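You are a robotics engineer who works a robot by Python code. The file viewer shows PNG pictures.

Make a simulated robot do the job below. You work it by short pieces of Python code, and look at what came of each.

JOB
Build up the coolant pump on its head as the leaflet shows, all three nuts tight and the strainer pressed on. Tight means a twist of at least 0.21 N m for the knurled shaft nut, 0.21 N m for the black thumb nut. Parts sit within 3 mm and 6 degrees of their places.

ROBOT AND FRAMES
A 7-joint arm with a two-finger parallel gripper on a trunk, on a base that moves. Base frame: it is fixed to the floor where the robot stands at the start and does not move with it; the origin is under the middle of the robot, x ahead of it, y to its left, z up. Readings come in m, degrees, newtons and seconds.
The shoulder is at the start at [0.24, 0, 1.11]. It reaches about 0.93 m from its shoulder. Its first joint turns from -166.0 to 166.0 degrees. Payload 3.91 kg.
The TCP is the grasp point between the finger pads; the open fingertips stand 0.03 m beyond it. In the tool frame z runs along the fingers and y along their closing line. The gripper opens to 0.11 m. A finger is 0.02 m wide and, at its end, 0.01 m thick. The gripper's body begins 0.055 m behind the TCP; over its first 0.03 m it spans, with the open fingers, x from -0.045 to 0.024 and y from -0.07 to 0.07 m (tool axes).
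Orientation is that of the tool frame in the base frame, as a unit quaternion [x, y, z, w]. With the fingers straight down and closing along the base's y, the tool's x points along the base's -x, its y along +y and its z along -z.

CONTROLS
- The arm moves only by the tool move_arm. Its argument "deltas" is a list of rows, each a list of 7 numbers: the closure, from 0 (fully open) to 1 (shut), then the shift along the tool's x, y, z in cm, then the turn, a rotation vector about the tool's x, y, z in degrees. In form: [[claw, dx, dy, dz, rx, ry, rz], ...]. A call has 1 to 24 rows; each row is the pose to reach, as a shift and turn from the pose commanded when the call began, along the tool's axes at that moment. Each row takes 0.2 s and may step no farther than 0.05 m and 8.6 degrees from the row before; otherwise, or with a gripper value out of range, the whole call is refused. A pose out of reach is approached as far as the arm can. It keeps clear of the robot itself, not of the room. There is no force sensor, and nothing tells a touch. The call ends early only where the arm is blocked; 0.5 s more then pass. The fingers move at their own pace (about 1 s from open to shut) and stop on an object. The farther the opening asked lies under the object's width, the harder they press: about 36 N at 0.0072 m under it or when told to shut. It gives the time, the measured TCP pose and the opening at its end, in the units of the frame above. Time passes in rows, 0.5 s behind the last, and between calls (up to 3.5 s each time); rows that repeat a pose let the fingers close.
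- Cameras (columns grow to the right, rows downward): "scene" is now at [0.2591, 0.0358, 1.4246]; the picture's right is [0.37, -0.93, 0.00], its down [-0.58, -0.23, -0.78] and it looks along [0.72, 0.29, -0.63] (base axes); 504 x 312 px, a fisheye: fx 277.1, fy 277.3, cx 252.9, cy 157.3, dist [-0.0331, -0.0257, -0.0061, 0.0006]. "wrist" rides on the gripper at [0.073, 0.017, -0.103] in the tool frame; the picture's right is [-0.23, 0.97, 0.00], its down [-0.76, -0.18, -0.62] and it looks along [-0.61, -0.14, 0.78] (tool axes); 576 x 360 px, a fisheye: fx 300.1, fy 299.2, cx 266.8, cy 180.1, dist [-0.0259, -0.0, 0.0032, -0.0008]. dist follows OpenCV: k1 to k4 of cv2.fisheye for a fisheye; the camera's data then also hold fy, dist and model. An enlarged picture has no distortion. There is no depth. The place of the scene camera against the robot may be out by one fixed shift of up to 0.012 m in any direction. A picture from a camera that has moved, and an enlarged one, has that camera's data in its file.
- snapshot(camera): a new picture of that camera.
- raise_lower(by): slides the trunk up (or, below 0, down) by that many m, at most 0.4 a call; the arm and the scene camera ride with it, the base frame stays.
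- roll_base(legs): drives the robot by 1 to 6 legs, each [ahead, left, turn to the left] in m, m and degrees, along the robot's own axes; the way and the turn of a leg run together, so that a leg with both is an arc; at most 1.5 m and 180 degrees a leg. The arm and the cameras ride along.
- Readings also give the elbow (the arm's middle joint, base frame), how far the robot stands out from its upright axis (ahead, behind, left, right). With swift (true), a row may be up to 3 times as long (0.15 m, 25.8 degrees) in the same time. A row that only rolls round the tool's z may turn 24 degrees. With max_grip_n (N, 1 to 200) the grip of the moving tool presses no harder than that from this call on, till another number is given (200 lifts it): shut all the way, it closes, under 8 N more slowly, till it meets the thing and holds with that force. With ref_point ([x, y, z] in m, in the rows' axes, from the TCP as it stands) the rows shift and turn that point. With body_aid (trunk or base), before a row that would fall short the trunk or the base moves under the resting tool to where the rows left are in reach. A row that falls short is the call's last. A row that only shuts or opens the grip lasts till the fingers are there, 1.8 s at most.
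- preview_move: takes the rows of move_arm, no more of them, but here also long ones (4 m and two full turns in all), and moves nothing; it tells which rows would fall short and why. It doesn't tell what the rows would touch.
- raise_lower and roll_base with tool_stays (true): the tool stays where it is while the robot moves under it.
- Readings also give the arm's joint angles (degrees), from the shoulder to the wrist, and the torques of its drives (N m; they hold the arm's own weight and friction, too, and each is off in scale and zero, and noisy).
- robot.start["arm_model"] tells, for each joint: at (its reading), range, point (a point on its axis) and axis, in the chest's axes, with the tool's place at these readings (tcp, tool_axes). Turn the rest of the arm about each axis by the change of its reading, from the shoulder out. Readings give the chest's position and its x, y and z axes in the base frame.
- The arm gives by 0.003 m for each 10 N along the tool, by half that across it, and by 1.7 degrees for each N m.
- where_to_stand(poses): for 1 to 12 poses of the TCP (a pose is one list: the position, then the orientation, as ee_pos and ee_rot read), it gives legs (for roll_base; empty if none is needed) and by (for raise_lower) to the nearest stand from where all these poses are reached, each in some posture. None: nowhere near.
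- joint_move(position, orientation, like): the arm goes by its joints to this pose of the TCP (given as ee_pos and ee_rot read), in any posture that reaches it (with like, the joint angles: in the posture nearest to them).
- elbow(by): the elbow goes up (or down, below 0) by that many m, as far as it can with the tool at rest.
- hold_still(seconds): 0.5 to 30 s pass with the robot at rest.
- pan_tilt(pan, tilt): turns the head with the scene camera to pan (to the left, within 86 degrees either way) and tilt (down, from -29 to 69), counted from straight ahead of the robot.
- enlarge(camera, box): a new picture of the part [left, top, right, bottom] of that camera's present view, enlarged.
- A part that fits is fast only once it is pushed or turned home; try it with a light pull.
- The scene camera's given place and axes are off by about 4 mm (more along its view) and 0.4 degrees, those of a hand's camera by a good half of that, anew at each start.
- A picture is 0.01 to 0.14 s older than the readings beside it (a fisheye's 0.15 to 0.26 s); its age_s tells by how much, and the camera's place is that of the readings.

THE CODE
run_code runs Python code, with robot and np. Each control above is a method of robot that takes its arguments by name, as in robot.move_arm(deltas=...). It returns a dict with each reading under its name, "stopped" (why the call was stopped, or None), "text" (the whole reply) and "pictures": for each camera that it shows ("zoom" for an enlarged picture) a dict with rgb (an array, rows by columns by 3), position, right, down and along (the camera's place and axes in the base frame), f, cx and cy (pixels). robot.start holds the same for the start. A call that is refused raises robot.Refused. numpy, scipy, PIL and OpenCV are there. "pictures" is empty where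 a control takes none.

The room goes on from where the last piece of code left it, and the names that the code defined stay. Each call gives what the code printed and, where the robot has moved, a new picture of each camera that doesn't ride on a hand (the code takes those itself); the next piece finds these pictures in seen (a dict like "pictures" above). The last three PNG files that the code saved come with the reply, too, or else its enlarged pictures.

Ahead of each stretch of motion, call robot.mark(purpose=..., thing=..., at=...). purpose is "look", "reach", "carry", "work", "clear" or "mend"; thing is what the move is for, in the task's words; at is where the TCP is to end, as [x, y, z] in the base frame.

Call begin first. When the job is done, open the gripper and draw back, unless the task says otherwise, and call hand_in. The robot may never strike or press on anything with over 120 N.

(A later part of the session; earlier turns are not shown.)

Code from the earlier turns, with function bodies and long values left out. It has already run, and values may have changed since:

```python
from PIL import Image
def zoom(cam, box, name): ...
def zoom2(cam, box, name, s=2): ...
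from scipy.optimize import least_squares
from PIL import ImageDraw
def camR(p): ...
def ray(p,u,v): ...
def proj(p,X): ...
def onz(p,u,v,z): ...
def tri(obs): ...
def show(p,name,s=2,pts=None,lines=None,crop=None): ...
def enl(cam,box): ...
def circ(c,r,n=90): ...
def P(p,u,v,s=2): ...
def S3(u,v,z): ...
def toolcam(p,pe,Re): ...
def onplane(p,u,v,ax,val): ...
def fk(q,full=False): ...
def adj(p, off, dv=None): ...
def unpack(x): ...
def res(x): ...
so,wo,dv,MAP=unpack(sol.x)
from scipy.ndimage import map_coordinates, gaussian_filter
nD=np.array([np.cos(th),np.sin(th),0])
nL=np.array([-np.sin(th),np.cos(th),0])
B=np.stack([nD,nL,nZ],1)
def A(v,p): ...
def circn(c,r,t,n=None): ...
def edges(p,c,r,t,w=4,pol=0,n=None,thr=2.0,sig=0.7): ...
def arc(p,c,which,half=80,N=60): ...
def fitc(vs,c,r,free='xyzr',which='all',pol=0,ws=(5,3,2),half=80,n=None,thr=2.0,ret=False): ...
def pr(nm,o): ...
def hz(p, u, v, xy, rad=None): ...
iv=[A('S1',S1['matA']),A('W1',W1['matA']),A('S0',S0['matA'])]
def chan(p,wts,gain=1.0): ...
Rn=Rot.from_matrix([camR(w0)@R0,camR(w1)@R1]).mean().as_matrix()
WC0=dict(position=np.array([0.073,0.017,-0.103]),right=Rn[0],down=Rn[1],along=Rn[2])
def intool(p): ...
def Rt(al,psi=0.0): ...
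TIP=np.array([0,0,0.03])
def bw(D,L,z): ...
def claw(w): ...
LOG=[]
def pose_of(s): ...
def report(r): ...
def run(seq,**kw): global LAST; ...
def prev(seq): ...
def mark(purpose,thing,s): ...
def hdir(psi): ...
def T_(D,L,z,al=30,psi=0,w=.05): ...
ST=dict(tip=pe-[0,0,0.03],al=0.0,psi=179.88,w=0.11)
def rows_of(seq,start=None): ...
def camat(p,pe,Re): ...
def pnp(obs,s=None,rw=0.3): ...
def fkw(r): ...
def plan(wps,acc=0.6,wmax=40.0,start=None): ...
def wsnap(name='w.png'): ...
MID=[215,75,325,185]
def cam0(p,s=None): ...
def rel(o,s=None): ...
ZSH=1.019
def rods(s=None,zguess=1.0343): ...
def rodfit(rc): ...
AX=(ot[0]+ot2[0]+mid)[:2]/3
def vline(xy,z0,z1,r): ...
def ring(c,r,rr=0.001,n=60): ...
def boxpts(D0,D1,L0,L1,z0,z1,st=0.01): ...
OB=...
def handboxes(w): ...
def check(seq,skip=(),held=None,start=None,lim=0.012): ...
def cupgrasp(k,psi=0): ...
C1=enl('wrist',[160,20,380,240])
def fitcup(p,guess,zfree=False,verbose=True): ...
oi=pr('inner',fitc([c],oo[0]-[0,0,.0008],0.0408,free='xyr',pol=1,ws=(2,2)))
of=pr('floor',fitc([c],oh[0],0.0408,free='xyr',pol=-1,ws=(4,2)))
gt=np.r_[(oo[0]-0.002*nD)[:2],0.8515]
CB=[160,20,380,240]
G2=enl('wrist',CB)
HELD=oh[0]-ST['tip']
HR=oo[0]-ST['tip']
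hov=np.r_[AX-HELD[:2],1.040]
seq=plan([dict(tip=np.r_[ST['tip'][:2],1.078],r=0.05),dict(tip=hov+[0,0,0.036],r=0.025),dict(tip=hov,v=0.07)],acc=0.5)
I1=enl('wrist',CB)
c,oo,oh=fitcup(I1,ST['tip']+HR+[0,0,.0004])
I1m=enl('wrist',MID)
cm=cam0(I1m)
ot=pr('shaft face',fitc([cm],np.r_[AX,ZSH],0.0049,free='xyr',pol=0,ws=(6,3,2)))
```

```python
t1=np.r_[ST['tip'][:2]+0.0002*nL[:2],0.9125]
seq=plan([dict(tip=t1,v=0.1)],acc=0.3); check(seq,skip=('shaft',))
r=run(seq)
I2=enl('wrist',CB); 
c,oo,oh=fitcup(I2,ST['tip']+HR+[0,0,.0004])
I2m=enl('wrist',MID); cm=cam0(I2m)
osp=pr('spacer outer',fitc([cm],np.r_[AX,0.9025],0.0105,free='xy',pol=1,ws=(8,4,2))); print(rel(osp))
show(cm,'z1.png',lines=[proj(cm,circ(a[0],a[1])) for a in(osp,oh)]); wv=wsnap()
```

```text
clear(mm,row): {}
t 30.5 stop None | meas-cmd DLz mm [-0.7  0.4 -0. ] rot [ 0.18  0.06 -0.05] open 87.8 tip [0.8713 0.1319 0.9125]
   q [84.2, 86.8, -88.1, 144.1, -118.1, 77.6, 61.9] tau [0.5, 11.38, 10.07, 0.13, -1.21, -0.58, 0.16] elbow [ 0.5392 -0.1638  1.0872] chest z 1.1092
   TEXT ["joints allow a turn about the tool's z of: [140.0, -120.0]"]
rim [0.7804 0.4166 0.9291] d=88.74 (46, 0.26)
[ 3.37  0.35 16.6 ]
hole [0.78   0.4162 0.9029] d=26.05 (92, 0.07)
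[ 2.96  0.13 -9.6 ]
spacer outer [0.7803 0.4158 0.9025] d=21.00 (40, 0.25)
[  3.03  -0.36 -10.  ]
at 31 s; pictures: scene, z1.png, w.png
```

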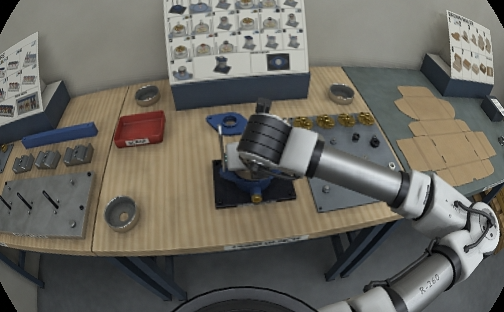

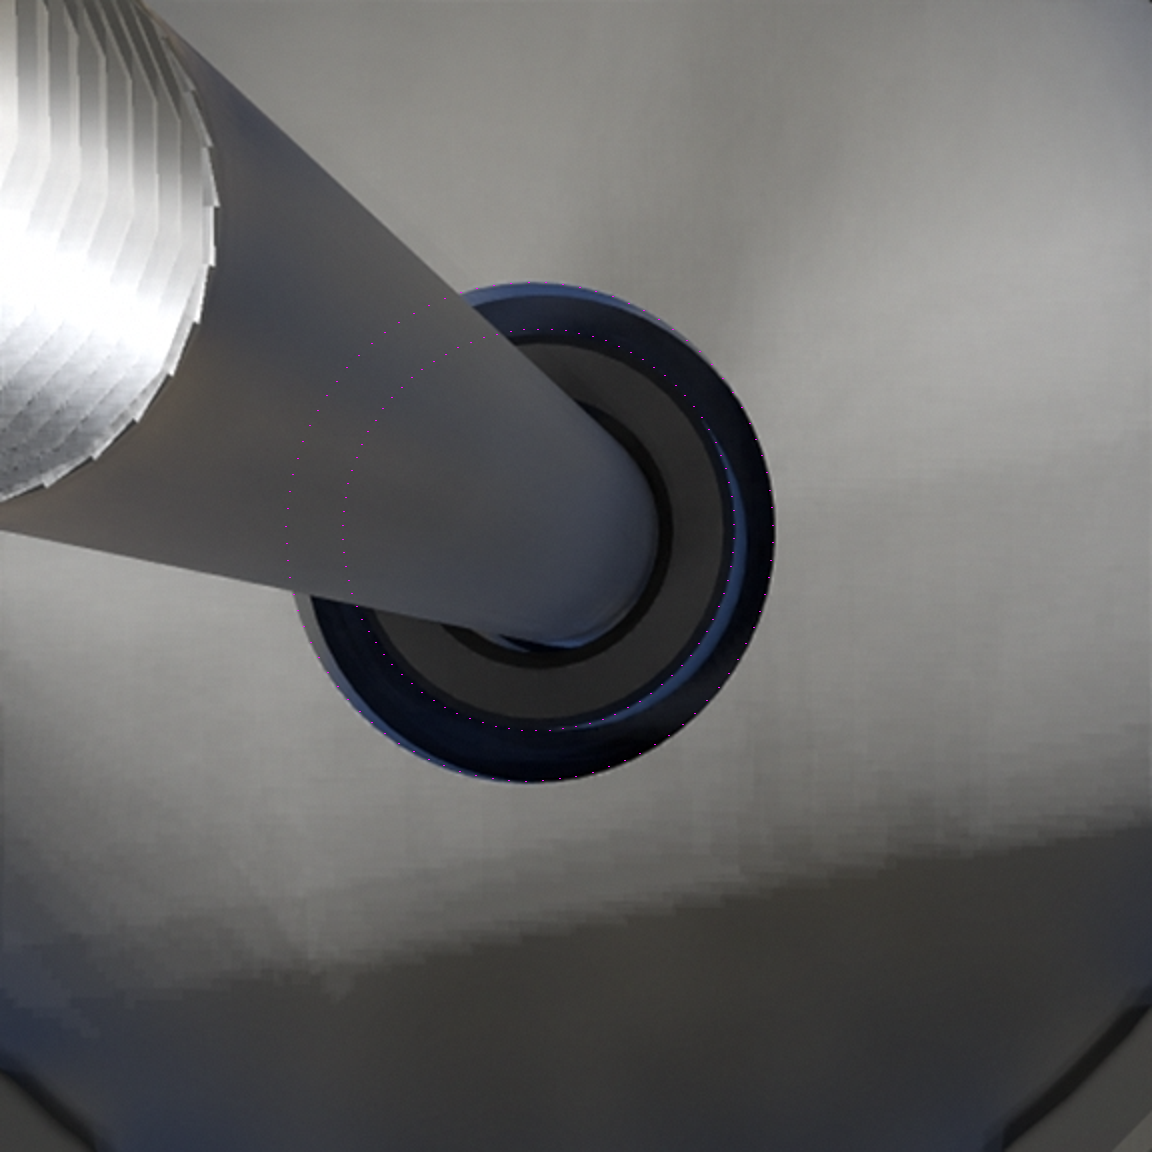

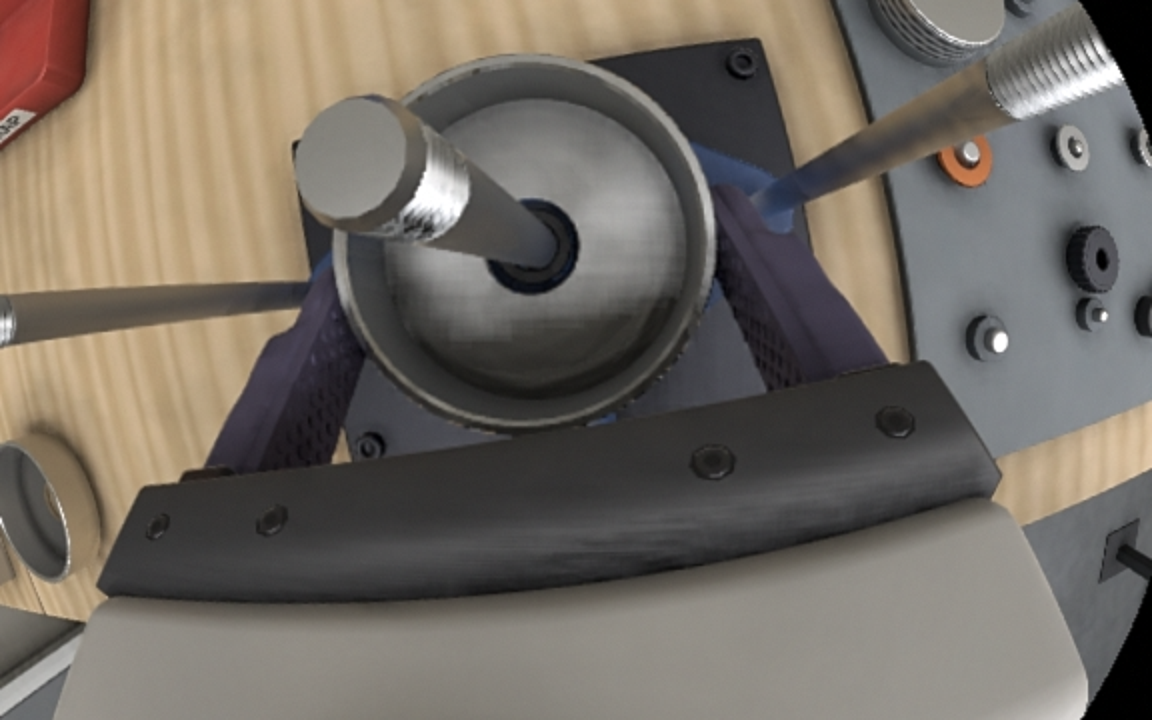

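```python
def fitaxis(c,xy,zs,rad=0.006,ws=(8,4,2),pol=0,freer=False,thr=1.5,sides=(1,-1)):
    im=np.stack([gaussian_filter(c['rgb'][...,k].astype(float),0.7) for k in range(3)],-1); o=np.array(c['position']); x=np.r_[xy[:2],rad]
    def sil(x,z,sg):
        d=x[:2]-o[:2]; D_=np.linalg.norm(d); a=np.arctan2(-d[1],-d[0])+sg*np.arccos(min(x[2]/D_,1))
        return np.atleast_2d(proj(c,np.c_[np.tile(x[:2]+x[2]*np.array([np.cos(a),np.sin(a)]),(len(z),1)),z]))
    for w in ws:
        E=[]
        for sg in sides:
            q=sil(x,zs,sg); t=sil(x,zs+1e-4,sg)-q; nr=np.stack([t[:,1],-t[:,0]],1); nr/=np.linalg.norm(nr,axis=1)[:,None]
            s=np.arange(-w,w+.01,.25)
            for i in range(len(zs)):
                uv=q[i]+s[:,None]*nr[i]
                if uv.min()<1 or uv.max()>im.shape[0]-2: continue
                p_=np.stack([map_coordinates(im[...,k],[uv[:,1],uv[:,0]],order=1) for k in range(3)],1); g=np.linalg.norm(p_[4:]-p_[:-4],axis=1); j=np.argmax(g)
                if g[j]>thr and 0<j<len(g)-1: E.append((sg,zs[i],*(q[i]+s[2:-2][j]*nr[i]),*nr[i]))
        E=np.array(E)
        def f(y):
            xx=np.r_[y[:2],y[2] if freer else rad]
            return np.concatenate([np.sum((sil(xx,E[E[:,0]==sg,1],sg)-E[E[:,0]==sg,2:4])*E[E[:,0]==sg,4:6],1) for sg in sides])
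        s_=least_squares(f,x if freer else x[:2],x_scale=1e-3,loss='cauchy',f_scale=.5); x[:len(s_.x)]=s_.x
    return x,(len(E),round(float(np.median(abs(s_.fun))),2))
I2t=enl('wrist',[130,30,280,180]); ct=cam0(I2t)
for cc in (cm,ct):
    x,inf=fitaxis(cc,AX,np.linspace(0.906,0.995,60),ws=(16,6,2)); print(B.T@(np.r_[x[:2],0]-ST['tip']*[1,1,0])*1e3,inf)
g0=onz(ct,*proj(ct,onz(cam0(wv),176,77,ZSH)),ZSH)
ot=pr('face',fitc([ct],g0,0.00492,free='xyz',pol=-1,ws=(10,5,2))); print(rel(ot))
show(ct,'z1.png',s=1.5,lines=[proj(ct,circ(ot[0],ot[1]))])
```

```text
[ 3.296  -0.4078  0.    ] (103, 0.43)
[ 3.3176 -0.3513  0.    ] (116, 0.48)
face [0.7805 0.4161 1.018 ] d=9.84 (87, 0.3)
[  3.34  -0.17 105.52]
at 31 s; pictures: z1.png
```

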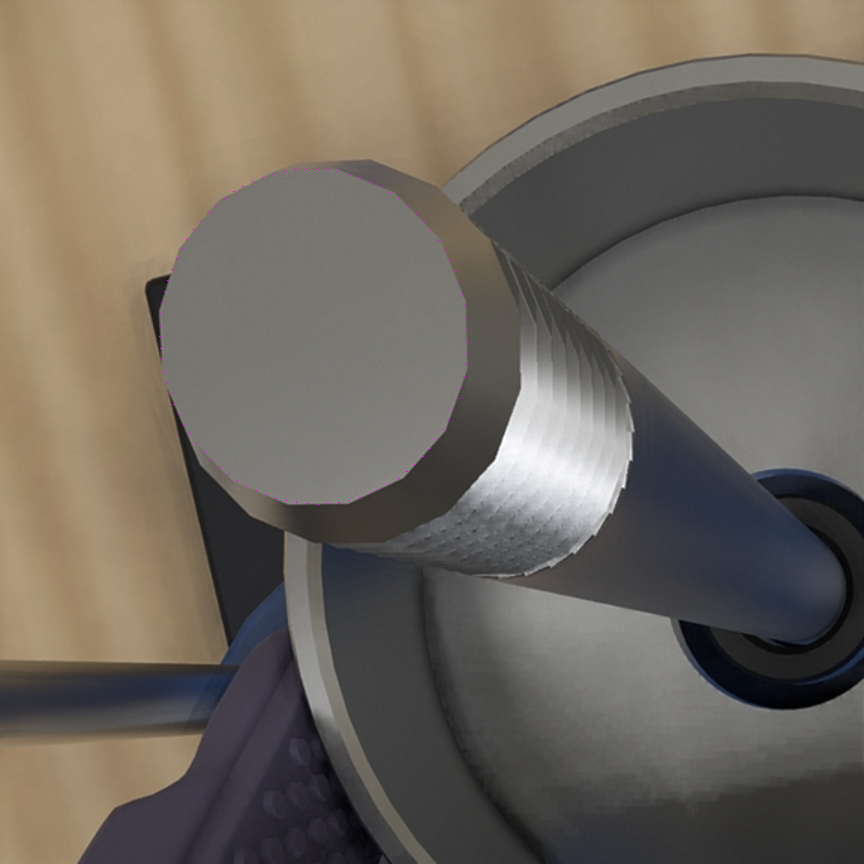

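```python
ot_prev=ot
t1=ST['tip']+0.00035*nD-0.00045*nL
seq=plan([dict(tip=t1-[0,0,0.002],v=0.02,r=0.001),dict(tip=np.r_[t1[:2],0.9028],v=0.015)],acc=0.2)
r=run(seq)
def shafttop(guess=None,box=70,verbose=True):
    g=np.r_[AX,1.018] if guess is None else guess
    cw=cam0(wsnap(None)); u,v=proj(cw,g); dist=np.linalg.norm(cw['position']-g); hb=max(30,300*0.009/dist*1.25)
    c=cam0(enl('wrist',[max(0,u-hb),max(0,v-hb),u+hb,v+hb]))
    o=fitc([c],g,0.00492,free='xyz',pol=-1,ws=(25,12,5,2))
    if verbose: pr('face',o); print(rel(o))
    return c,o
ct,ot=shafttop(ot_prev[0]); show(ct,'z1.png',s=1,lines=[proj(ct,circ(ot[0],ot[1]))])
I3=enl('wrist',CB); c,oo,oh=fitcup(I3,ST['tip']+HR+[0,0,.0004]); show(c,'z2.png',s=1.5,lines=[proj(c,circ(a[0],a[1])) for a in(oo,oh)])
```

```text
t 31.5 stop None | meas-cmd DLz mm [-1.1  0.4  4.8] rot [ 0.21 -0.09  0.21] open 87.8 tip [0.8716 0.1314 0.9028]
   q [84.4, 86.2, -89.4, 144.0, -119.6, 77.0, 61.8] tau [0.33, 10.61, 6.43, 0.08, -0.41, -0.09, 0.18] elbow [ 0.5363 -0.1589  1.0871] chest z 1.1094
   TEXT ["joints allow a turn about the tool's z of: [140.0, -120.0]"]
face [0.7806 0.4165 1.016 ] d=9.84 (71, 0.31)
[  3.19   0.69 113.19]
rim [0.7808 0.4163 0.9194] d=88.75 (45, 0.32)
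[ 3.34  0.38 16.6 ]
hole [0.7805 0.4159 0.8932] d=26.08 (93, 0.06)
[ 2.96  0.13 -9.6 ]
at 32 s; pictures: scene, z1.png, z2.png
```

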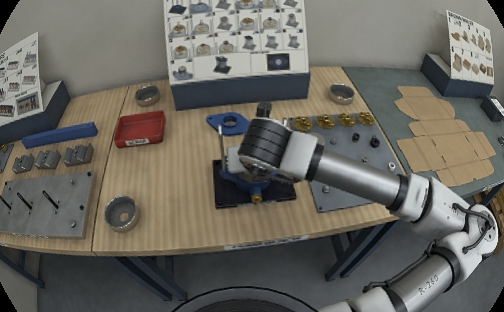

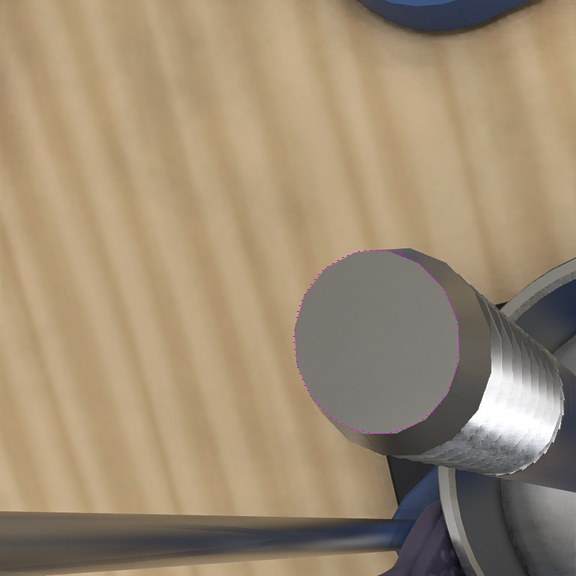

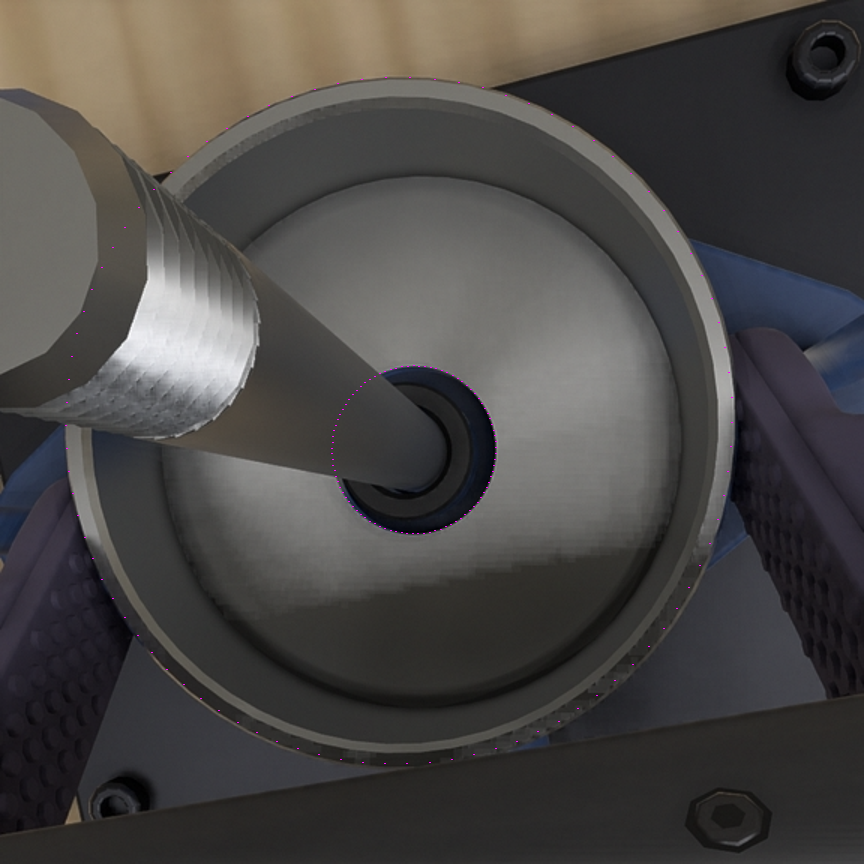

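```python
for s_,r_ in LOG[-3:]:
    p,R=fkw(r_); print('fk-cmd',B.T@(p+R@TIP-s_['tip'])*1e3,'ee-cmd',B.T@(np.array(r_['ee_pos'])-pose_of(s_)[0])*1e3)
for p_,s_ in((I2,LOG[-2][0]),(I3,LOG[-1][0])):
    Rr=camR(p_).T@Rn; print('cam-cmd',B.T@(np.array(p_['position'])-Rr@WC0['position']+Rr@TIP-s_['tip'])*1e3)
a=cam0(I2,LOG[-2][0]); b=cam0(I3)
im=Image.new('RGB',(1152,576)); im.paste(Image.fromarray(a['rgb']),(0,0)); im.paste(Image.fromarray(b['rgb']),(576,0)); im.save('z1.png')
for cc in (a,b):
    for k in('sBR','sFL'):
        o=fitc([cc],MAP[k],0.0027,free='xy',pol=1,ws=(8,4,2)); print(k,B.T@(o[0]-MAP[k])*1e3,o[2],proj(cc,o[0]))
x,inf=fitaxis(cam0(enl('wrist',MID)),AX,np.linspace(0.906,0.995,60),ws=(16,6,2)); print(B.T@(np.r_[x[:2],0]-ST['tip']*[1,1,0])*1e3,inf)
```

```text
fk-cmd [0.7673 0.5465 1.619 ] ee-cmd [-0.6525  0.189   0.7586]
fk-cmd [0.2549 0.7547 1.3774] ee-cmd [-0.7075  0.4328 -0.0414]
fk-cmd [0.553  0.7979 4.5718] ee-cmd [-1.1301  0.3781  4.7586]
cam-cmd [-2.3702  1.8062  0.4887]
cam-cmd [-0.4644  1.0491  2.8569]
sBR [-0.0266 -0.6255  0.    ] (67, 0.28) [548.8509  42.3391]
sFL [-0.3225 -0.3209  0.    ] (65, 0.22) [ 87.331 531.917]
sBR [-1.2813  0.7813  0.    ] (70, 0.29) [552.7595  34.1572]
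sFL [ 0.9003 -1.5432  0.    ] (72, 0.19) [ 76.6703 537.4613]
[3.0019 0.6008 0.    ] (102, 0.21)
at 32 s; pictures: z1.png
```

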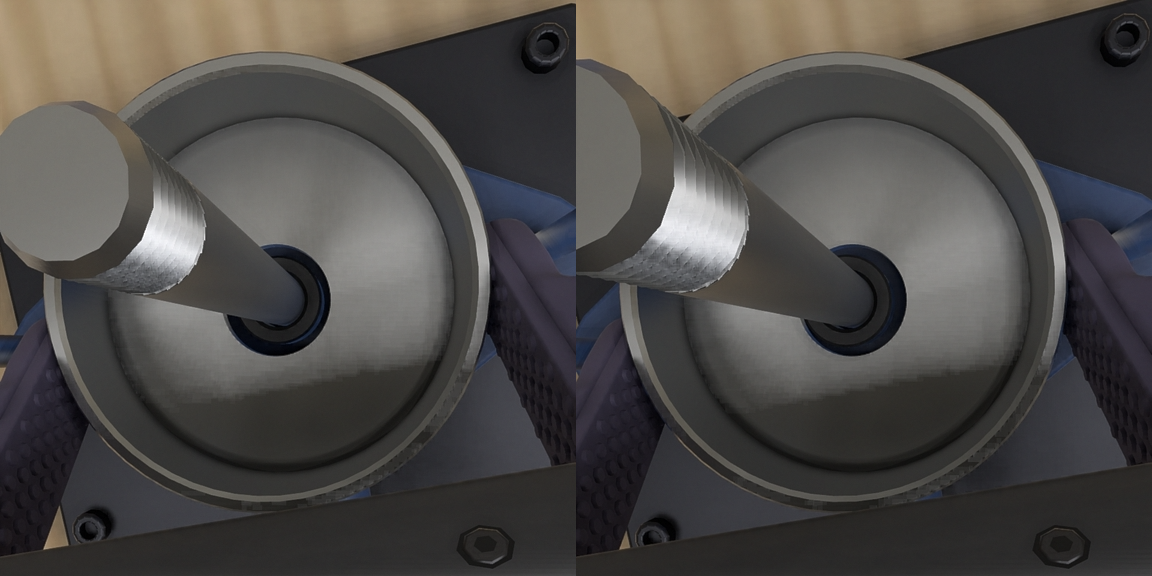

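```python
cS=iv[0]
def c3(u,v): return (2*((u+.5)/3-.5+60)+.5, 2*((v+.5)/3-.5+100)+.5)
print('vane top at hub',hz(cS,*c3(345,287),MAP['imp1'],0.0105),hz(cS,*c3(267,300),MAP['imp1'],0.0105),hz(cS,*c3(805,248),MAP['imp2'],0.0105),hz(cS,*c3(872,219),MAP['imp2'],0.0105))
print('vane tips',[tri([P(iv[0],*a),P(iv[1],*b)]) for a,b in [((405,447),(716,847)),((452,353),(683,949)),((356,270),(785,1033)),((262,452),(857,824)),((773,392),(373,929))]])
def impgrasp(k,psi=0): return np.r_[MAP[k][:2],0.8704-0.0037]+0.004*hdir(psi)
g=impgrasp('imp1'); gD=B.T@g
OB['stack']=ring([*AX,0.9215],0.0435)
rel_=[dict(ST,tip=ST['tip']+[0,0,0.002]+0.0004*nL)]; rel_+=[dict(rel_[0],w=0.094)]
t0=rel_[0]['tip']
seq=plan([dict(tip=t0+[0,0,0.055],v=0.12,r=0.01),dict(tip=t0+[0,0,0.16],w=0.034,r=0.035),dict(tip=bw(gD[0]-0.02,gD[1]+0.02,1.06),al=30,r=0.10),dict(tip=g+[0,0,0.035])],start=rel_[-1])
check(seq,start=rel_[-1]); print(len(seq)); print(np.array([np.r_[B.T@s['tip'],s['w']] for s in seq]).round(3))
```

```text
vane top at hub (0.8594, 0.0092) (0.8595, 0.0003) (0.8602, 0.0037) (0.8594, 0.0107)
vane tips [(array([0.9753, 0.29  , 0.8576]), [0.00011, 0.00011]), (array([1.0012, 0.2826, 0.8594]), [0.0003, 0.0003]), (array([1.023 , 0.3026, 0.8576]), [0.00015, 0.00015]), (array([0.9623, 0.3182, 0.8634]), [0.00067, 0.00067]), (array([1.0042, 0.2198, 0.8581]), [0.00054, 0.00054])]
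clear(mm,row): {'rodL/tip': (3.2, 1), 'rodL/finger': (4.3, 1), 'rodR/tip': (1.5, 5), 'rodR/finger': (4.3, 1), 'headring/tip': (8.1, 1), 'stack/tip': (2.4, 1), 'stack/finger': (9.3, 1), 'shaft/tip': (10.7, 5)}
14
[[ 0.872  0.132  0.917  0.094]
 [ 0.872  0.132  0.94   0.094]
 [ 0.872  0.132  0.967  0.034]
 [ 0.872  0.132  1.009  0.034]
 [ 0.875  0.128  1.051  0.034]
 [ 0.902  0.101  1.064  0.034]
 [ 0.932  0.072  1.063  0.034]
 [ 0.962  0.042  1.061  0.034]
 [ 0.992  0.013  1.051  0.034]
 [ 1.016 -0.011  1.026  0.034]
 [ 1.031 -0.026  0.989  0.034]
 [ 1.037 -0.033  0.947  0.034]
 [ 1.042 -0.037  0.914  0.034]
 [ 1.043 -0.039  0.902  0.034]]
at 32 s; pictures: none, as the robot has not moved
```

```python
def impgrasp(k,psi=0): return np.r_[MAP[k][:2],0.8704-0.0045]+0.0035*hdir(psi)
g=impgrasp('imp1'); gD=B.T@g
seq=plan([dict(tip=t0+[0,0,0.055],v=0.12,r=0.01),dict(tip=t0+[0,0,0.165],w=0.034,r=0.03),dict(tip=bw(gD[0]-0.02,gD[1]+0.02,1.05),al=30,r=0.10),dict(tip=g+[0,0,0.035])],start=rel_[-1])
check(seq,start=rel_[-1])
mark('clear','stage cup',dict(ST,tip=ST['tip']+[0,0,.16]))
r=run(rel_)
mark('reach','impeller',dict(seq[-1],tip=g))
r=run(seq)
wsnap(); H=enl('wrist',[195,55,345,205]); show(H,'z1.png')
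PB=[215,120,295,200]; SP=enl('scene',PB); show(SP,'z2.png')
```

```text
clear(mm,row): {'rodL/tip': (3.2, 1), 'rodL/finger': (4.3, 1), 'rodR/tip': (2.7, 5), 'rodR/finger': (4.3, 1), 'headring/tip': (8.1, 1), 'stack/tip': (2.4, 1), 'stack/finger': (9.3, 1), 'shaft/tip': (10.9, 3)}
t 32.5 stop None | meas-cmd DLz mm [-1.6  0.6  0.1] rot [ 0.3  -0.21  0.23] open 93.7 tip [0.8716 0.1318 0.9048]
   q [84.5, 86.1, -89.7, 144.2, -120.0, 77.0, 61.9] tau [0.28, 12.22, 9.12, -0.2, -0.65, -0.3, 0.11] elbow [ 0.5321 -0.1623  1.0869] chest z 1.1092
   TEXT ["joints allow a turn about the tool's z of: [140.0, -120.0]"]
t 35.7 stop None | meas-cmd DLz mm [ 0.4 -0.6  0.8] rot [-0.05 -0.12  0.17] open 33.7 tip [ 1.0427 -0.0388  0.9009]
   q [76.5, 82.9, -84.5, 100.3, -108.1, 69.0, 24.4] tau [0.22, 16.5, 11.15, 1.16, -0.42, -0.5, 0.12] elbow [ 0.5818 -0.1466  1.0654] chest z 1.1092
   TEXT ["joints allow a turn about the tool's z of: [190.0, -200.0]"]
at 36 s; pictures: scene, w.png, z1.png, z2.png
```

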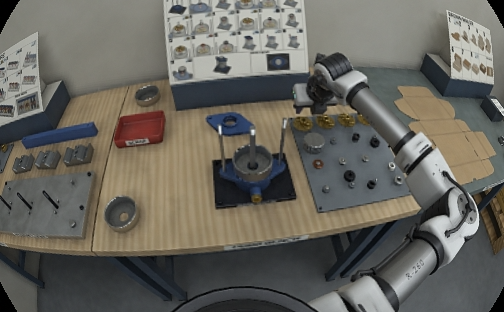

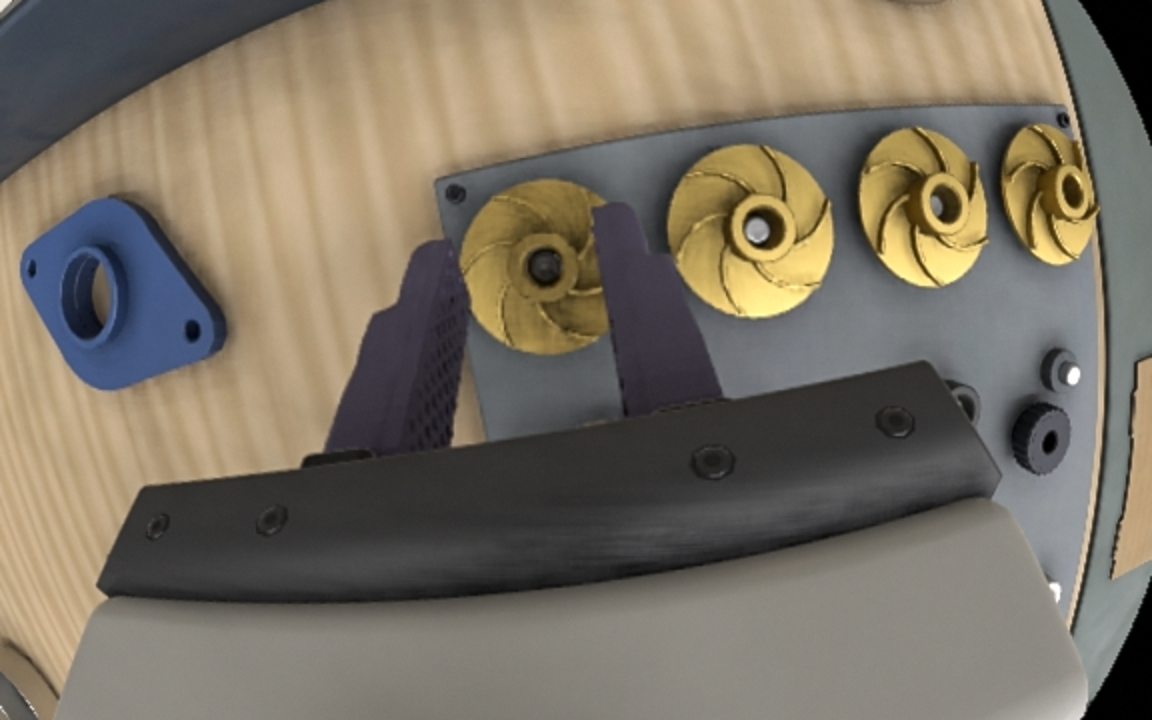

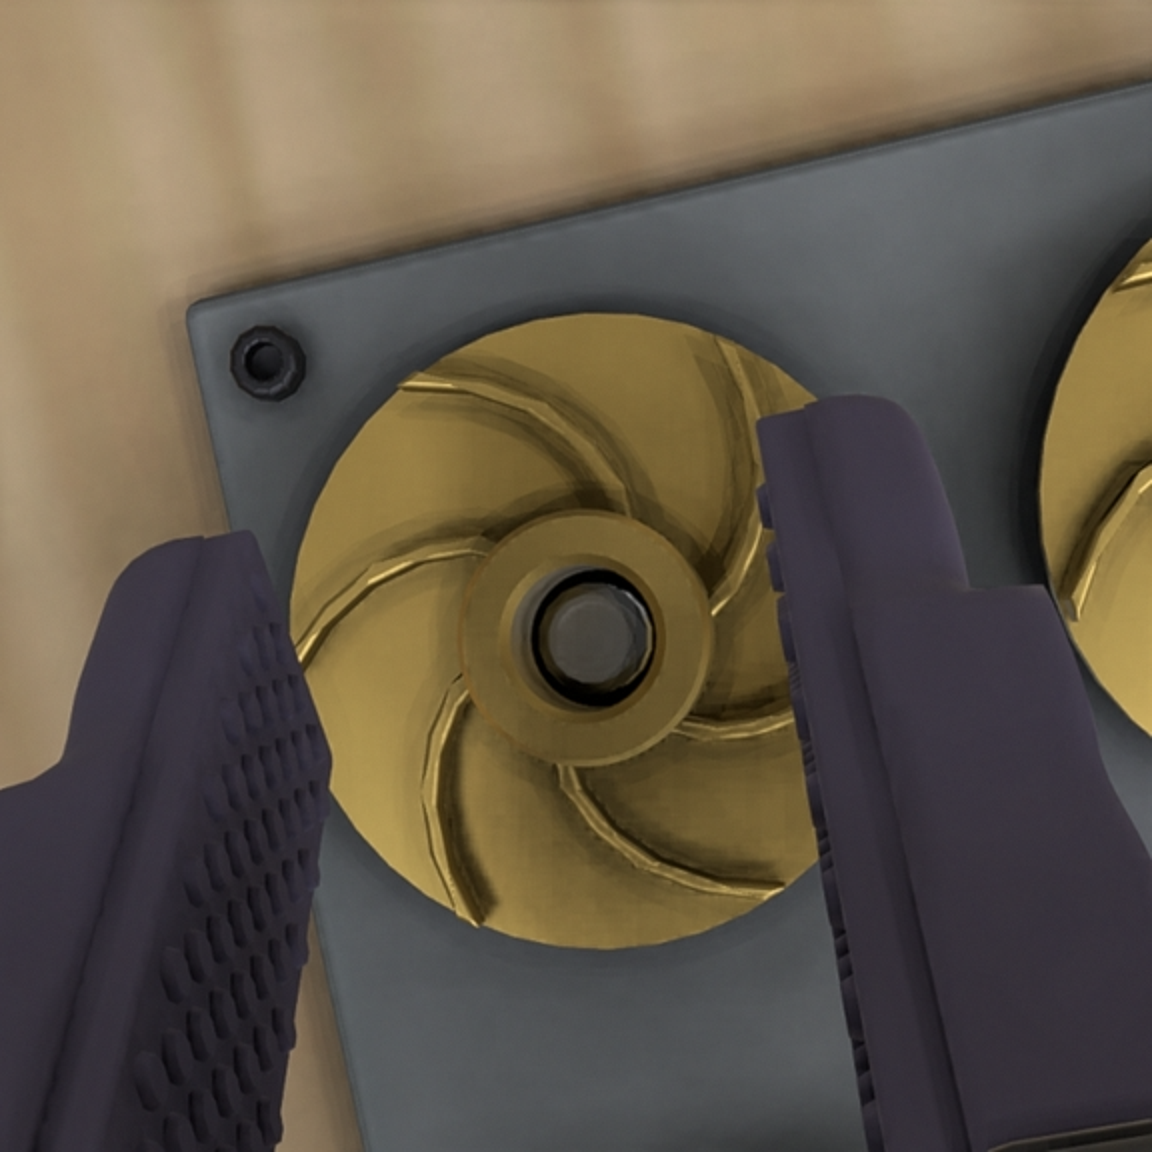

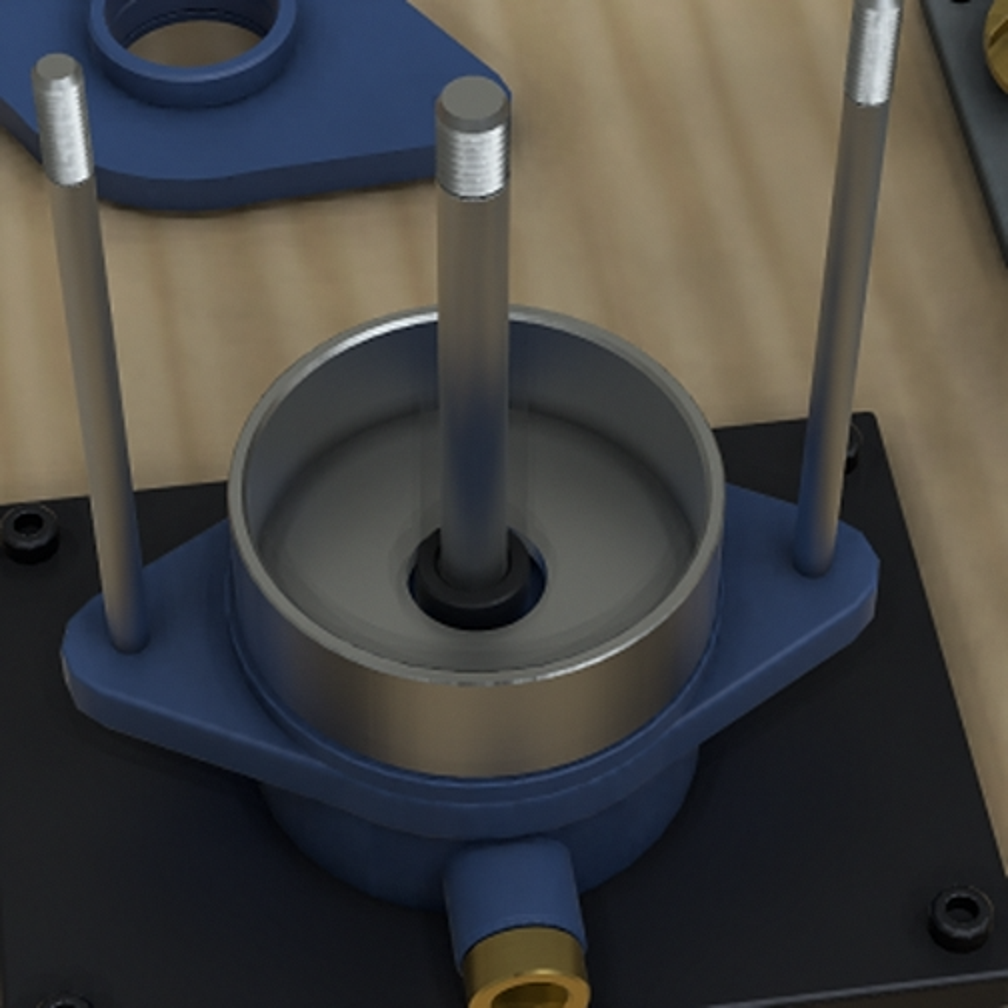

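```python
def scenefit(p,verbose=True):
    # scene camera with its fitted offset, turned a little so that the fixed marks of the pump fall in place
    c=adj(p,so); pts=[]
    for k,X,r_,pol in [('rodL',MAP['rodL'],0.003,0),('rodR',MAP['rodR'],0.003,0),('sFL',MAP['sFL'],0.0027,1),('sFR',MAP['sFR'],0.0027,1),('sBL',MAP['sBL'],0.0027,1)]:
        try:
            o=fitc([c],X,r_,free='xy',pol=pol,ws=(5,3,2)); 
            if o[2][0]>50: pts.append((X,proj(c,o[0])))
        except Exception as e: pass
    def f(x):
        q=adj(c,np.zeros(6),x); return np.r_[np.concatenate([proj(q,X)-uv for X,uv in pts])/0.5,x[:3]/0.001,x[3:]/np.radians(0.1)]
    s_=least_squares(f,np.zeros(6),x_scale=1e-3,loss='soft_l1')
    if verbose: print('scene fit',len(pts),s_.fun[:-6].round(1))
    return adj(c,np.zeros(6),s_.x)
PB=[210,108,302,200]; SP=enl('scene',PB); cs=scenefit(SP)
o=pr('rim',fitc([cs],[*MAP['shaft'][:2],0.9222],0.0445,free='xyz',pol=0,ws=(3,2)))
o=pr('rim z',fitc([cs],[*MAP['shaft'][:2],0.9222],0.0445,free='z',pol=0,ws=(3,2)))
show(cs,'z2.png',s=2,lines=[proj(cs,circ(o[0],o[1]))],pts=proj(cs,[MAP[k] for k in('shaft','rodL','rodR','sFL','sFR','sBL')]))
c=cam0(H); cy=chan(c,[1,0,-1])
od=pr('disc',fitc([cy],MAP['imp1']-[0,0,.0135],0.0285,free='xyr',pol=-1,ws=(8,4,2))); print(rel(od))
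oh=pr('hub',fitc([c],od[0]+[0,0,.013],0.0105,free='xyr',pol=0,ws=(3,2))); print(rel(oh))
oc=pr('chamfer',fitc([c],od[0]+[0,0,.0135],0.0072,free='xyr',pol=0,ws=(2,2))); print(rel(oc))
H2=enl('wrist',[325,55,505,175]); c2=chan(cam0(H2),[1,0,-1])
o2=pr('disc2',fitc([c2],MAP['imp2']-[0,0,.0135],0.0285,free='xyr',pol=-1,ws=(8,4,2),which='far',half=110)); print(B.T@(o2[0]-MAP['imp2'])*1e3,B.T@(od[0]-MAP['imp1'])*1e3)
o3=pr('disc3',fitc([c2],MAP['imp3']-[0,0,.0135],0.0285,free='xyr',pol=-1,ws=(8,4,2),which='far',half=110)); print(B.T@(o3[0]-MAP['imp3'])*1e3)
show(c,'z1.png',s=2,crop=(130,140,450,490),lines=[proj(c,circ(a[0],a[1])) for a in(od,oh,oc)])
```

```text
scene fit 4 [ 0.3 -0.1 -1.1  0.3  0.2  0.3  0.3 -0.5]
rim [0.7798 0.4153 0.9239] d=89.00 (110, 0.24)
rim z [0.7801 0.416  0.923 ] d=89.00 (74, 0.64)
disc [0.9928 0.3107 0.8569] d=57.04 (78, 0.11)
[ -3.13   0.23 -43.97]
hub [0.9929 0.3106 0.8699] d=21.63 (105, 0.13)
[ -3.1    0.16 -30.97]
chamfer [0.9929 0.3106 0.8704] d=14.23 (105, 0.07)
[ -3.09   0.21 -30.47]
disc2 [1.0157 0.2457 0.8569] d=57.12 (55, 0.07)
[  0.4674   1.4991 -13.5   ] [  0.3694   0.2347 -13.5   ]
disc3 [1.0386 0.1808 0.857 ] d=57.09 (54, 0.1)
[  0.3777   2.3714 -13.5   ]
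at 36 s; pictures: z2.png, z1.png
```

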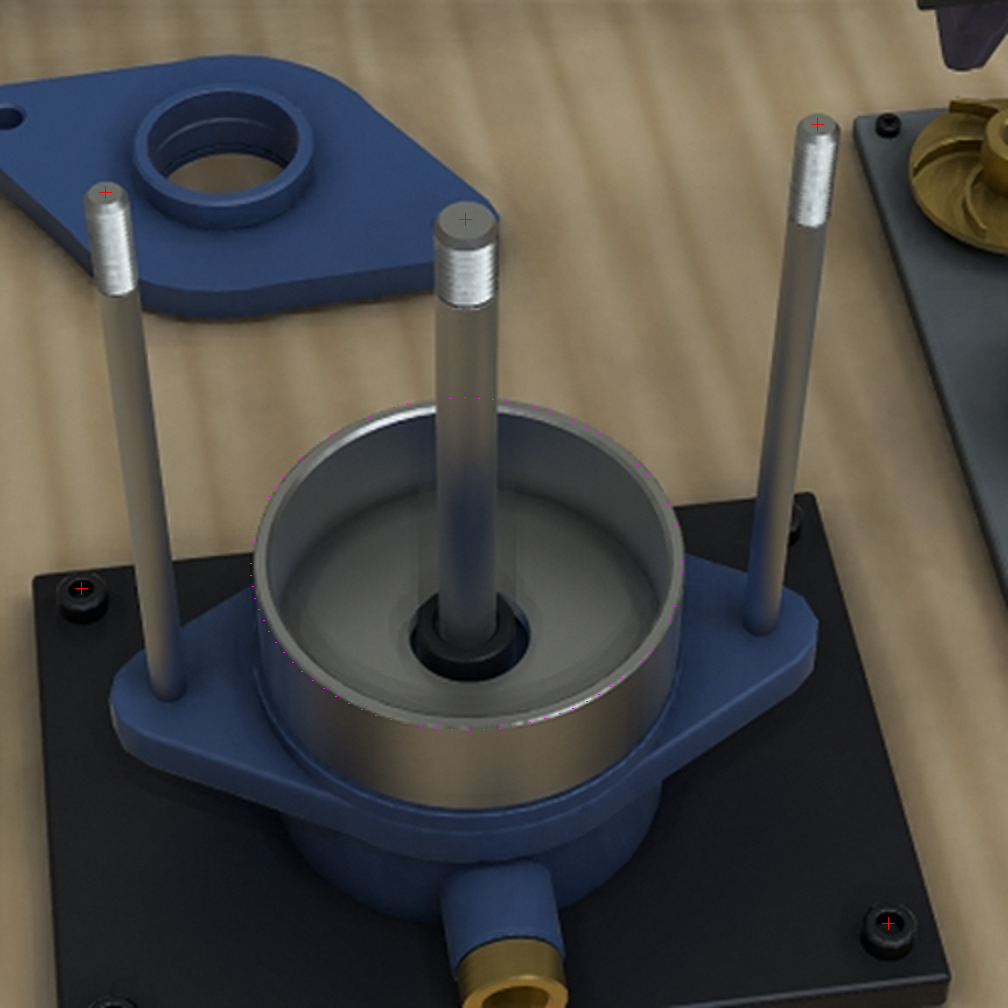

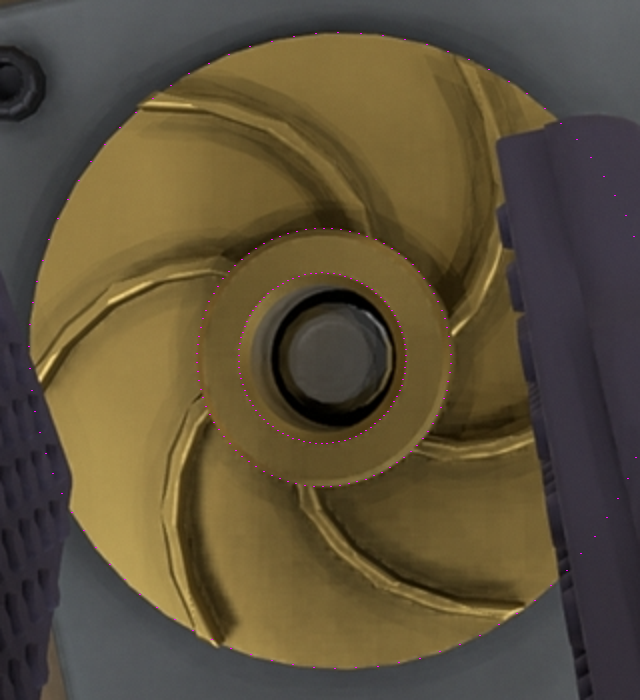

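```python
Ha=enl('wrist',[5,90,125,210]); Hb=enl('wrist',[440,45,560,240])
im=Image.new('RGB',(1728,576))
for i,p_ in enumerate((Ha,H2,Hb)): im.paste(Image.fromarray(p_['rgb']),(576*i,0))
d=ImageDraw.Draw(im)
for i,p_ in enumerate((Ha,H2,Hb)):
    cc=cam0(p_)
    for k in('hL','hR','boss','imp2','imp3','imp4','pegC','thB'):
        u,v=proj(cc,MAP[k])
        if 0<u<576 and 0<v<576: u+=576*i; d.line([u-5,v,u+5,v],fill='red'); d.line([u,v-5,u,v+5],fill='red'); print(i,k,round(u,1),round(v,1))
im.save('z1.png')
print(proj(c,MAP['mBL'])*2+.5)
```

```text
0 hL 94.7 244.8
0 hR 474.4 360.5
0 boss 251.0 300.1
1 imp2 713.0 333.0
1 imp3 988.5 277.1
2 imp3 1263.2 250.9
2 imp4 1521.1 195.5
2 pegC 1487.3 436.3
2 thB 1438.5 513.7
[260.3341 362.9152]
at 36 s; pictures: z1.png
```

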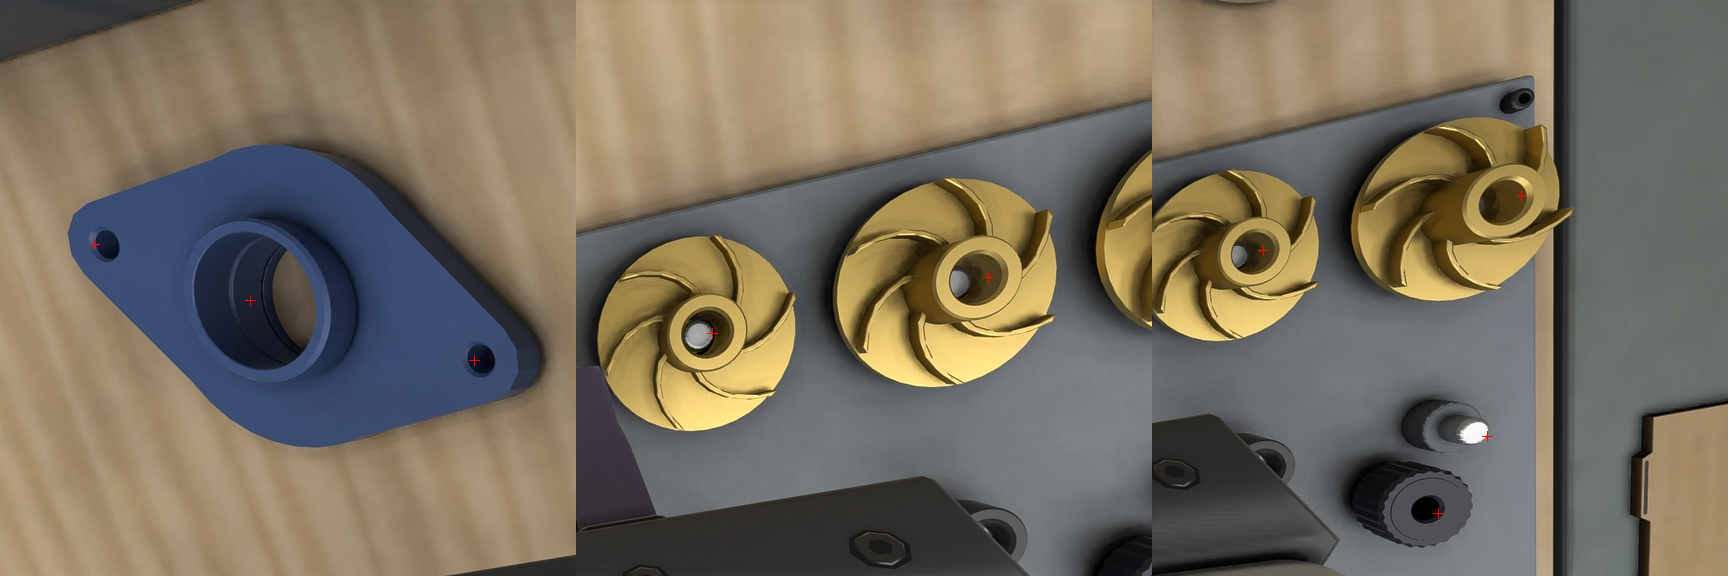

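```python
def U(u,v): return (2*u+.5,2*v+.5)
obs=[(Ha,MAP['hL'],*U(103,244)),(Ha,MAP['hR'],*U(480,360)),(Ha,MAP['boss'],*U(259,300)),(H2,MAP['imp2'],*U(130,332)),(H2,MAP['imp3'],*U(403,277)),(Hb,MAP['imp4'],*U(355,196)),(Hb,MAP['pegC'],*U(322,432)),(Hb,MAP['thB'],*U(276,509)),(H,MAP['mBL'],265,360),(H,MAP['imp1'],588,637)]
x=pnp(obs)
def others(p):
    Rr=camR(p).T@Rn; pe,Re=pose_of(ST)
    print('cam-cmd',B.T@(np.array(p['position'])-Rr@WC0['position']+Rr@TIP-ST['tip'])*1e3,end=' ')
    p_,R=fkw(LAST); print('fk-cmd',B.T@(p_+R@TIP-ST['tip'])*1e3)
others(H)
for s_,r_ in LOG:
    p,R=fkw(r_); print((B.T@s_['tip']).round(3),'fk',(B.T@(p+R@TIP-s_['tip'])*1e3).round(1),'ee',(B.T@(np.array(r_['ee_pos'])-pose_of(s_)[0])*1e3).round(1),r_['chest position'])
```

```text
tip true-cmd DLz [-0.4151  0.0072  2.9286] rot [-0.133   0.0902 -0.0627] res [-0.   0.6  0.2 -1.4 -0.1 -0.8  3.2 -0.1 -0.1 -0.3 -0.2  0.2  1.   0.2 -0.4 -0.7  0.1  0.9 -0.9  0.2]
cam-cmd [-0.7281  1.1449 -0.4285] fk-cmd [-0.014   0.1149  1.7063]
[ 0.848 -0.199  0.893] fk [-1.4  0.9  1. ] ee [-1.   0.9  0.1] [0.2786, 0.3039, 1.1096]
[ 0.85  -0.199  0.853] fk [-0.5  0.1  1.4] ee [-1.1 -0.8  0.2] [0.2785, 0.3039, 1.1096]
[0.879 0.131 1.034] fk [ 0.5  0.  -0.1] ee [ 0.  -0.3 -0.4] [0.2789, 0.3042, 1.1108]
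[0.878 0.132 1.004] fk [0.3 0.8 0.1] ee [ 0.2  0.6 -0.6] [0.2791, 0.3042, 1.1107]
[0.878 0.132 0.898] fk [-0.   0.7  0.5] ee [-0.   1.2  0.8] [0.2788, 0.3042, 1.1108]
[0.878 0.132 0.898] fk [-0.   0.7  0.5] ee [-0.   1.3  0.7] [0.2788, 0.3042, 1.1108]
[0.866 0.301 0.897] fk [0.4 1.3 0.5] ee [ 1.4  1.1 -0.7] [0.2788, 0.3042, 1.1103]
[0.866 0.301 0.852] fk [-0.8  0.9 -0.2] ee [-0.9  1.9 -0.3] [0.2788, 0.3042, 1.1103]
[0.871 0.132 1.04 ] fk [0.8 0.5 1.6] ee [-0.7  0.2  0.8] [0.2793, 0.3046, 1.1092]
[0.871 0.132 0.912] fk [0.3 0.8 1.4] ee [-0.7  0.4 -0. ] [0.2793, 0.3046, 1.1092]
[0.872 0.131 0.903] fk [0.6 0.8 4.6] ee [-1.1  0.4  4.8] [0.2788, 0.3045, 1.1094]
[0.872 0.132 0.905] fk [-0.1  0.4  0.9] ee [-1.6  0.6  0.1] [0.2791, 0.3045, 1.1092]
[ 1.043 -0.039  0.901] fk [-0.   0.1  1.7] ee [ 0.4 -0.6  0.8] [0.2792, 0.3046, 1.1092]
at 36 s; pictures: none, as the robot has not moved
```

```python
r=robot.hold_still(seconds=0.5); LAST=r; report(r)
Hn=enl('wrist',[195,55,345,205]); H2n=enl('wrist',[325,55,505,175])
cy=chan(cam0(Hn),[1,0,-1]); c2=chan(cam0(H2n),[1,0,-1])
od=pr('disc',fitc([cy],MAP['imp1']-[0,0,.0135],0.0285,free='xyr',pol=-1,ws=(8,4,2))); print(rel(od))
o3=pr('disc3',fitc([c2],MAP['imp3']-[0,0,.0135],0.0285,free='xyr',pol=-1,ws=(8,4,2),which='far',half=110)); print(B.T@(o3[0]-MAP['imp3'])*1e3)
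others(Hn); print(Hn['age_s'])
```

```text
t 36.2 stop None | meas-cmd DLz mm [ 0.3 -0.4  1. ] rot [ 0.06 -0.14  0.2 ] open 33.7 tip [ 1.0427 -0.0388  0.9009]
   q [76.5, 82.9, -84.5, 100.3, -108.1, 69.0, 24.5] tau [0.12, 17.55, 10.91, 0.47, -0.35, -0.48, 0.16] elbow [ 0.5818 -0.1466  1.0654] chest z 1.1092
disc [0.9928 0.3111 0.8569] d=57.77 (77, 0.1)
[ -2.96   0.67 -43.97]
disc3 [1.0393 0.1796 0.857 ] d=57.78 (54, 0.12)
[  0.6539   1.0629 -13.5   ]
cam-cmd [-0.9896  1.3055 -0.2211] fk-cmd [-0.1082  0.1484  1.7063]
0.214
at 36 s; pictures: scene, 165_zoom.png, 166_zoom.png
```

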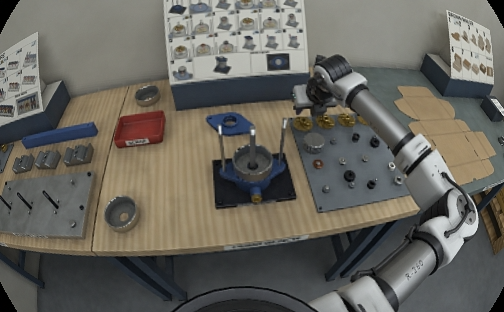

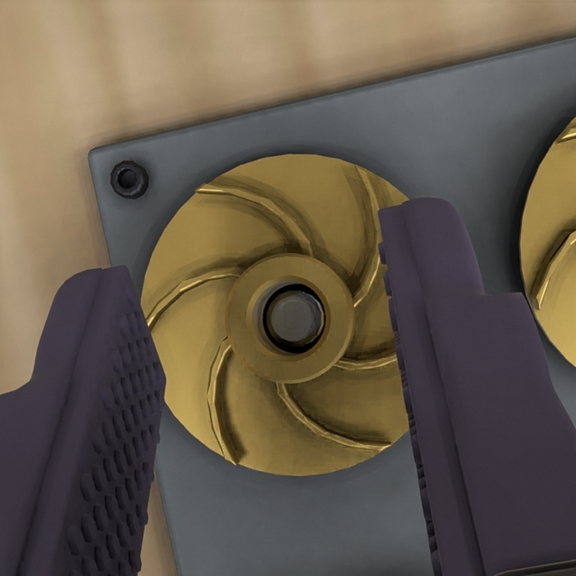

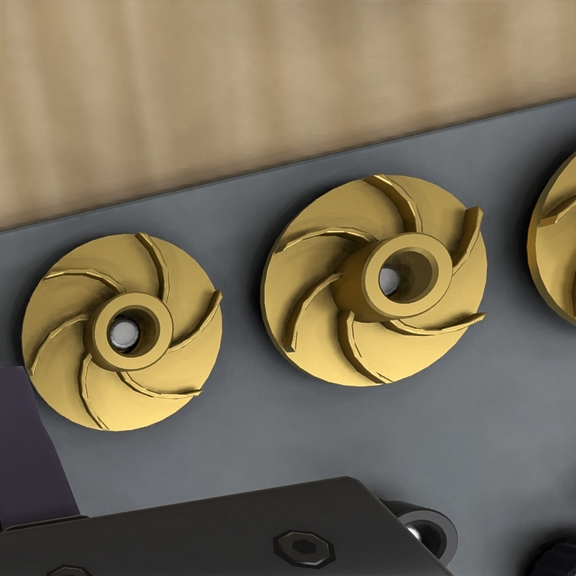

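```python
def still(seq): return seq+[dict(seq[-1])]
gt=np.r_[(od[0]+0.0035*nD)[:2],0.8656]
seq=plan([dict(tip=gt+[0,0,0.012],v=0.1,r=0.005),dict(tip=gt,v=0.04)],acc=0.3); seq+=[dict(seq[-1],w=0.0)]
r=run(seq,max_grip_n=25)
IB=[190,55,340,205]
def fitimp(p,ztop,verbose=True,xy=None):
    c=cam0(p); g=np.r_[(ST['tip']-0.0035*hdir(ST['psi']))[:2] if xy is None else xy,ztop]
    t=np.radians(np.r_[np.linspace(-55,55,45),np.linspace(150,210,25)]+19.5+ST['psi'])
    od=fitc([chan(c,[1,0,-1])],g-[0,0,.0139],0.029,free='xyr',pol=-1,ws=(14,6,2),which=t)
    oc=fitc([c],od[0]+[0,0,.0139],0.00724,free='xyr',pol=0,ws=(3,2,2))
    if verbose: pr('disc',od); print(rel(od)); pr('chamfer',oc); print(rel(oc))
    return c,od,oc
G=enl('wrist',IB); c,od,oc=fitimp(G,ST['tip'][2]+0.0044)
show(c,'z1.png',lines=[proj(c,circ(a[0],a[1])) for a in(od,oc)])
```

```text
t 38.7 stop None | meas-cmd DLz mm [-1.9  1.2  1.8] rot [-0.06 -0.23  0.17] open 21.5 tip [ 1.0432 -0.0381  0.8656]
   q [76.6, 80.4, -87.4, 100.0, -111.3, 66.4, 24.7] tau [0.08, 14.92, 8.64, 0.84, -0.18, -0.09, 0.15] elbow [ 0.5835 -0.144   1.0515] chest z 1.1093
   TEXT ["joints allow a turn about the tool's z of: [190.0, -200.0]"]
Traceback (most recent call last):
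  File "code52", line 14, in <module>
    G=enl('wrist',IB); c,od,oc=fitimp(G,ST['tip'][2]+0.0044)
                               ~~~~~~^^^^^^^^^^^^^^^^^^^^^^^
  File "code52", line 10, in fitimp
    od=fitc([chan(c,[1,0,-1])],g-[0,0,.0139],0.029,free='xyr',pol=-1,ws=(14,6,2),which=t)
  File "code19", line 38, in fitc
    E=[edges(p,x[:3],x[3],arc(p,x[:3],which,half),w,pol,n,thr) for p in vs]
                          ~~~^^^^^^^^^^^^^^^^^^^^
  File "code19", line 31, in arc
    if which=='all': return np.linspace(0,2*np.pi,N*2,endpoint=False)
       ^^^^^^^^^^^^
ValueError: The truth value of an array with more than one element is ambiguous. Use a.any() or a.all()
at 39 s; pictures: scene, 169_zoom.png
```

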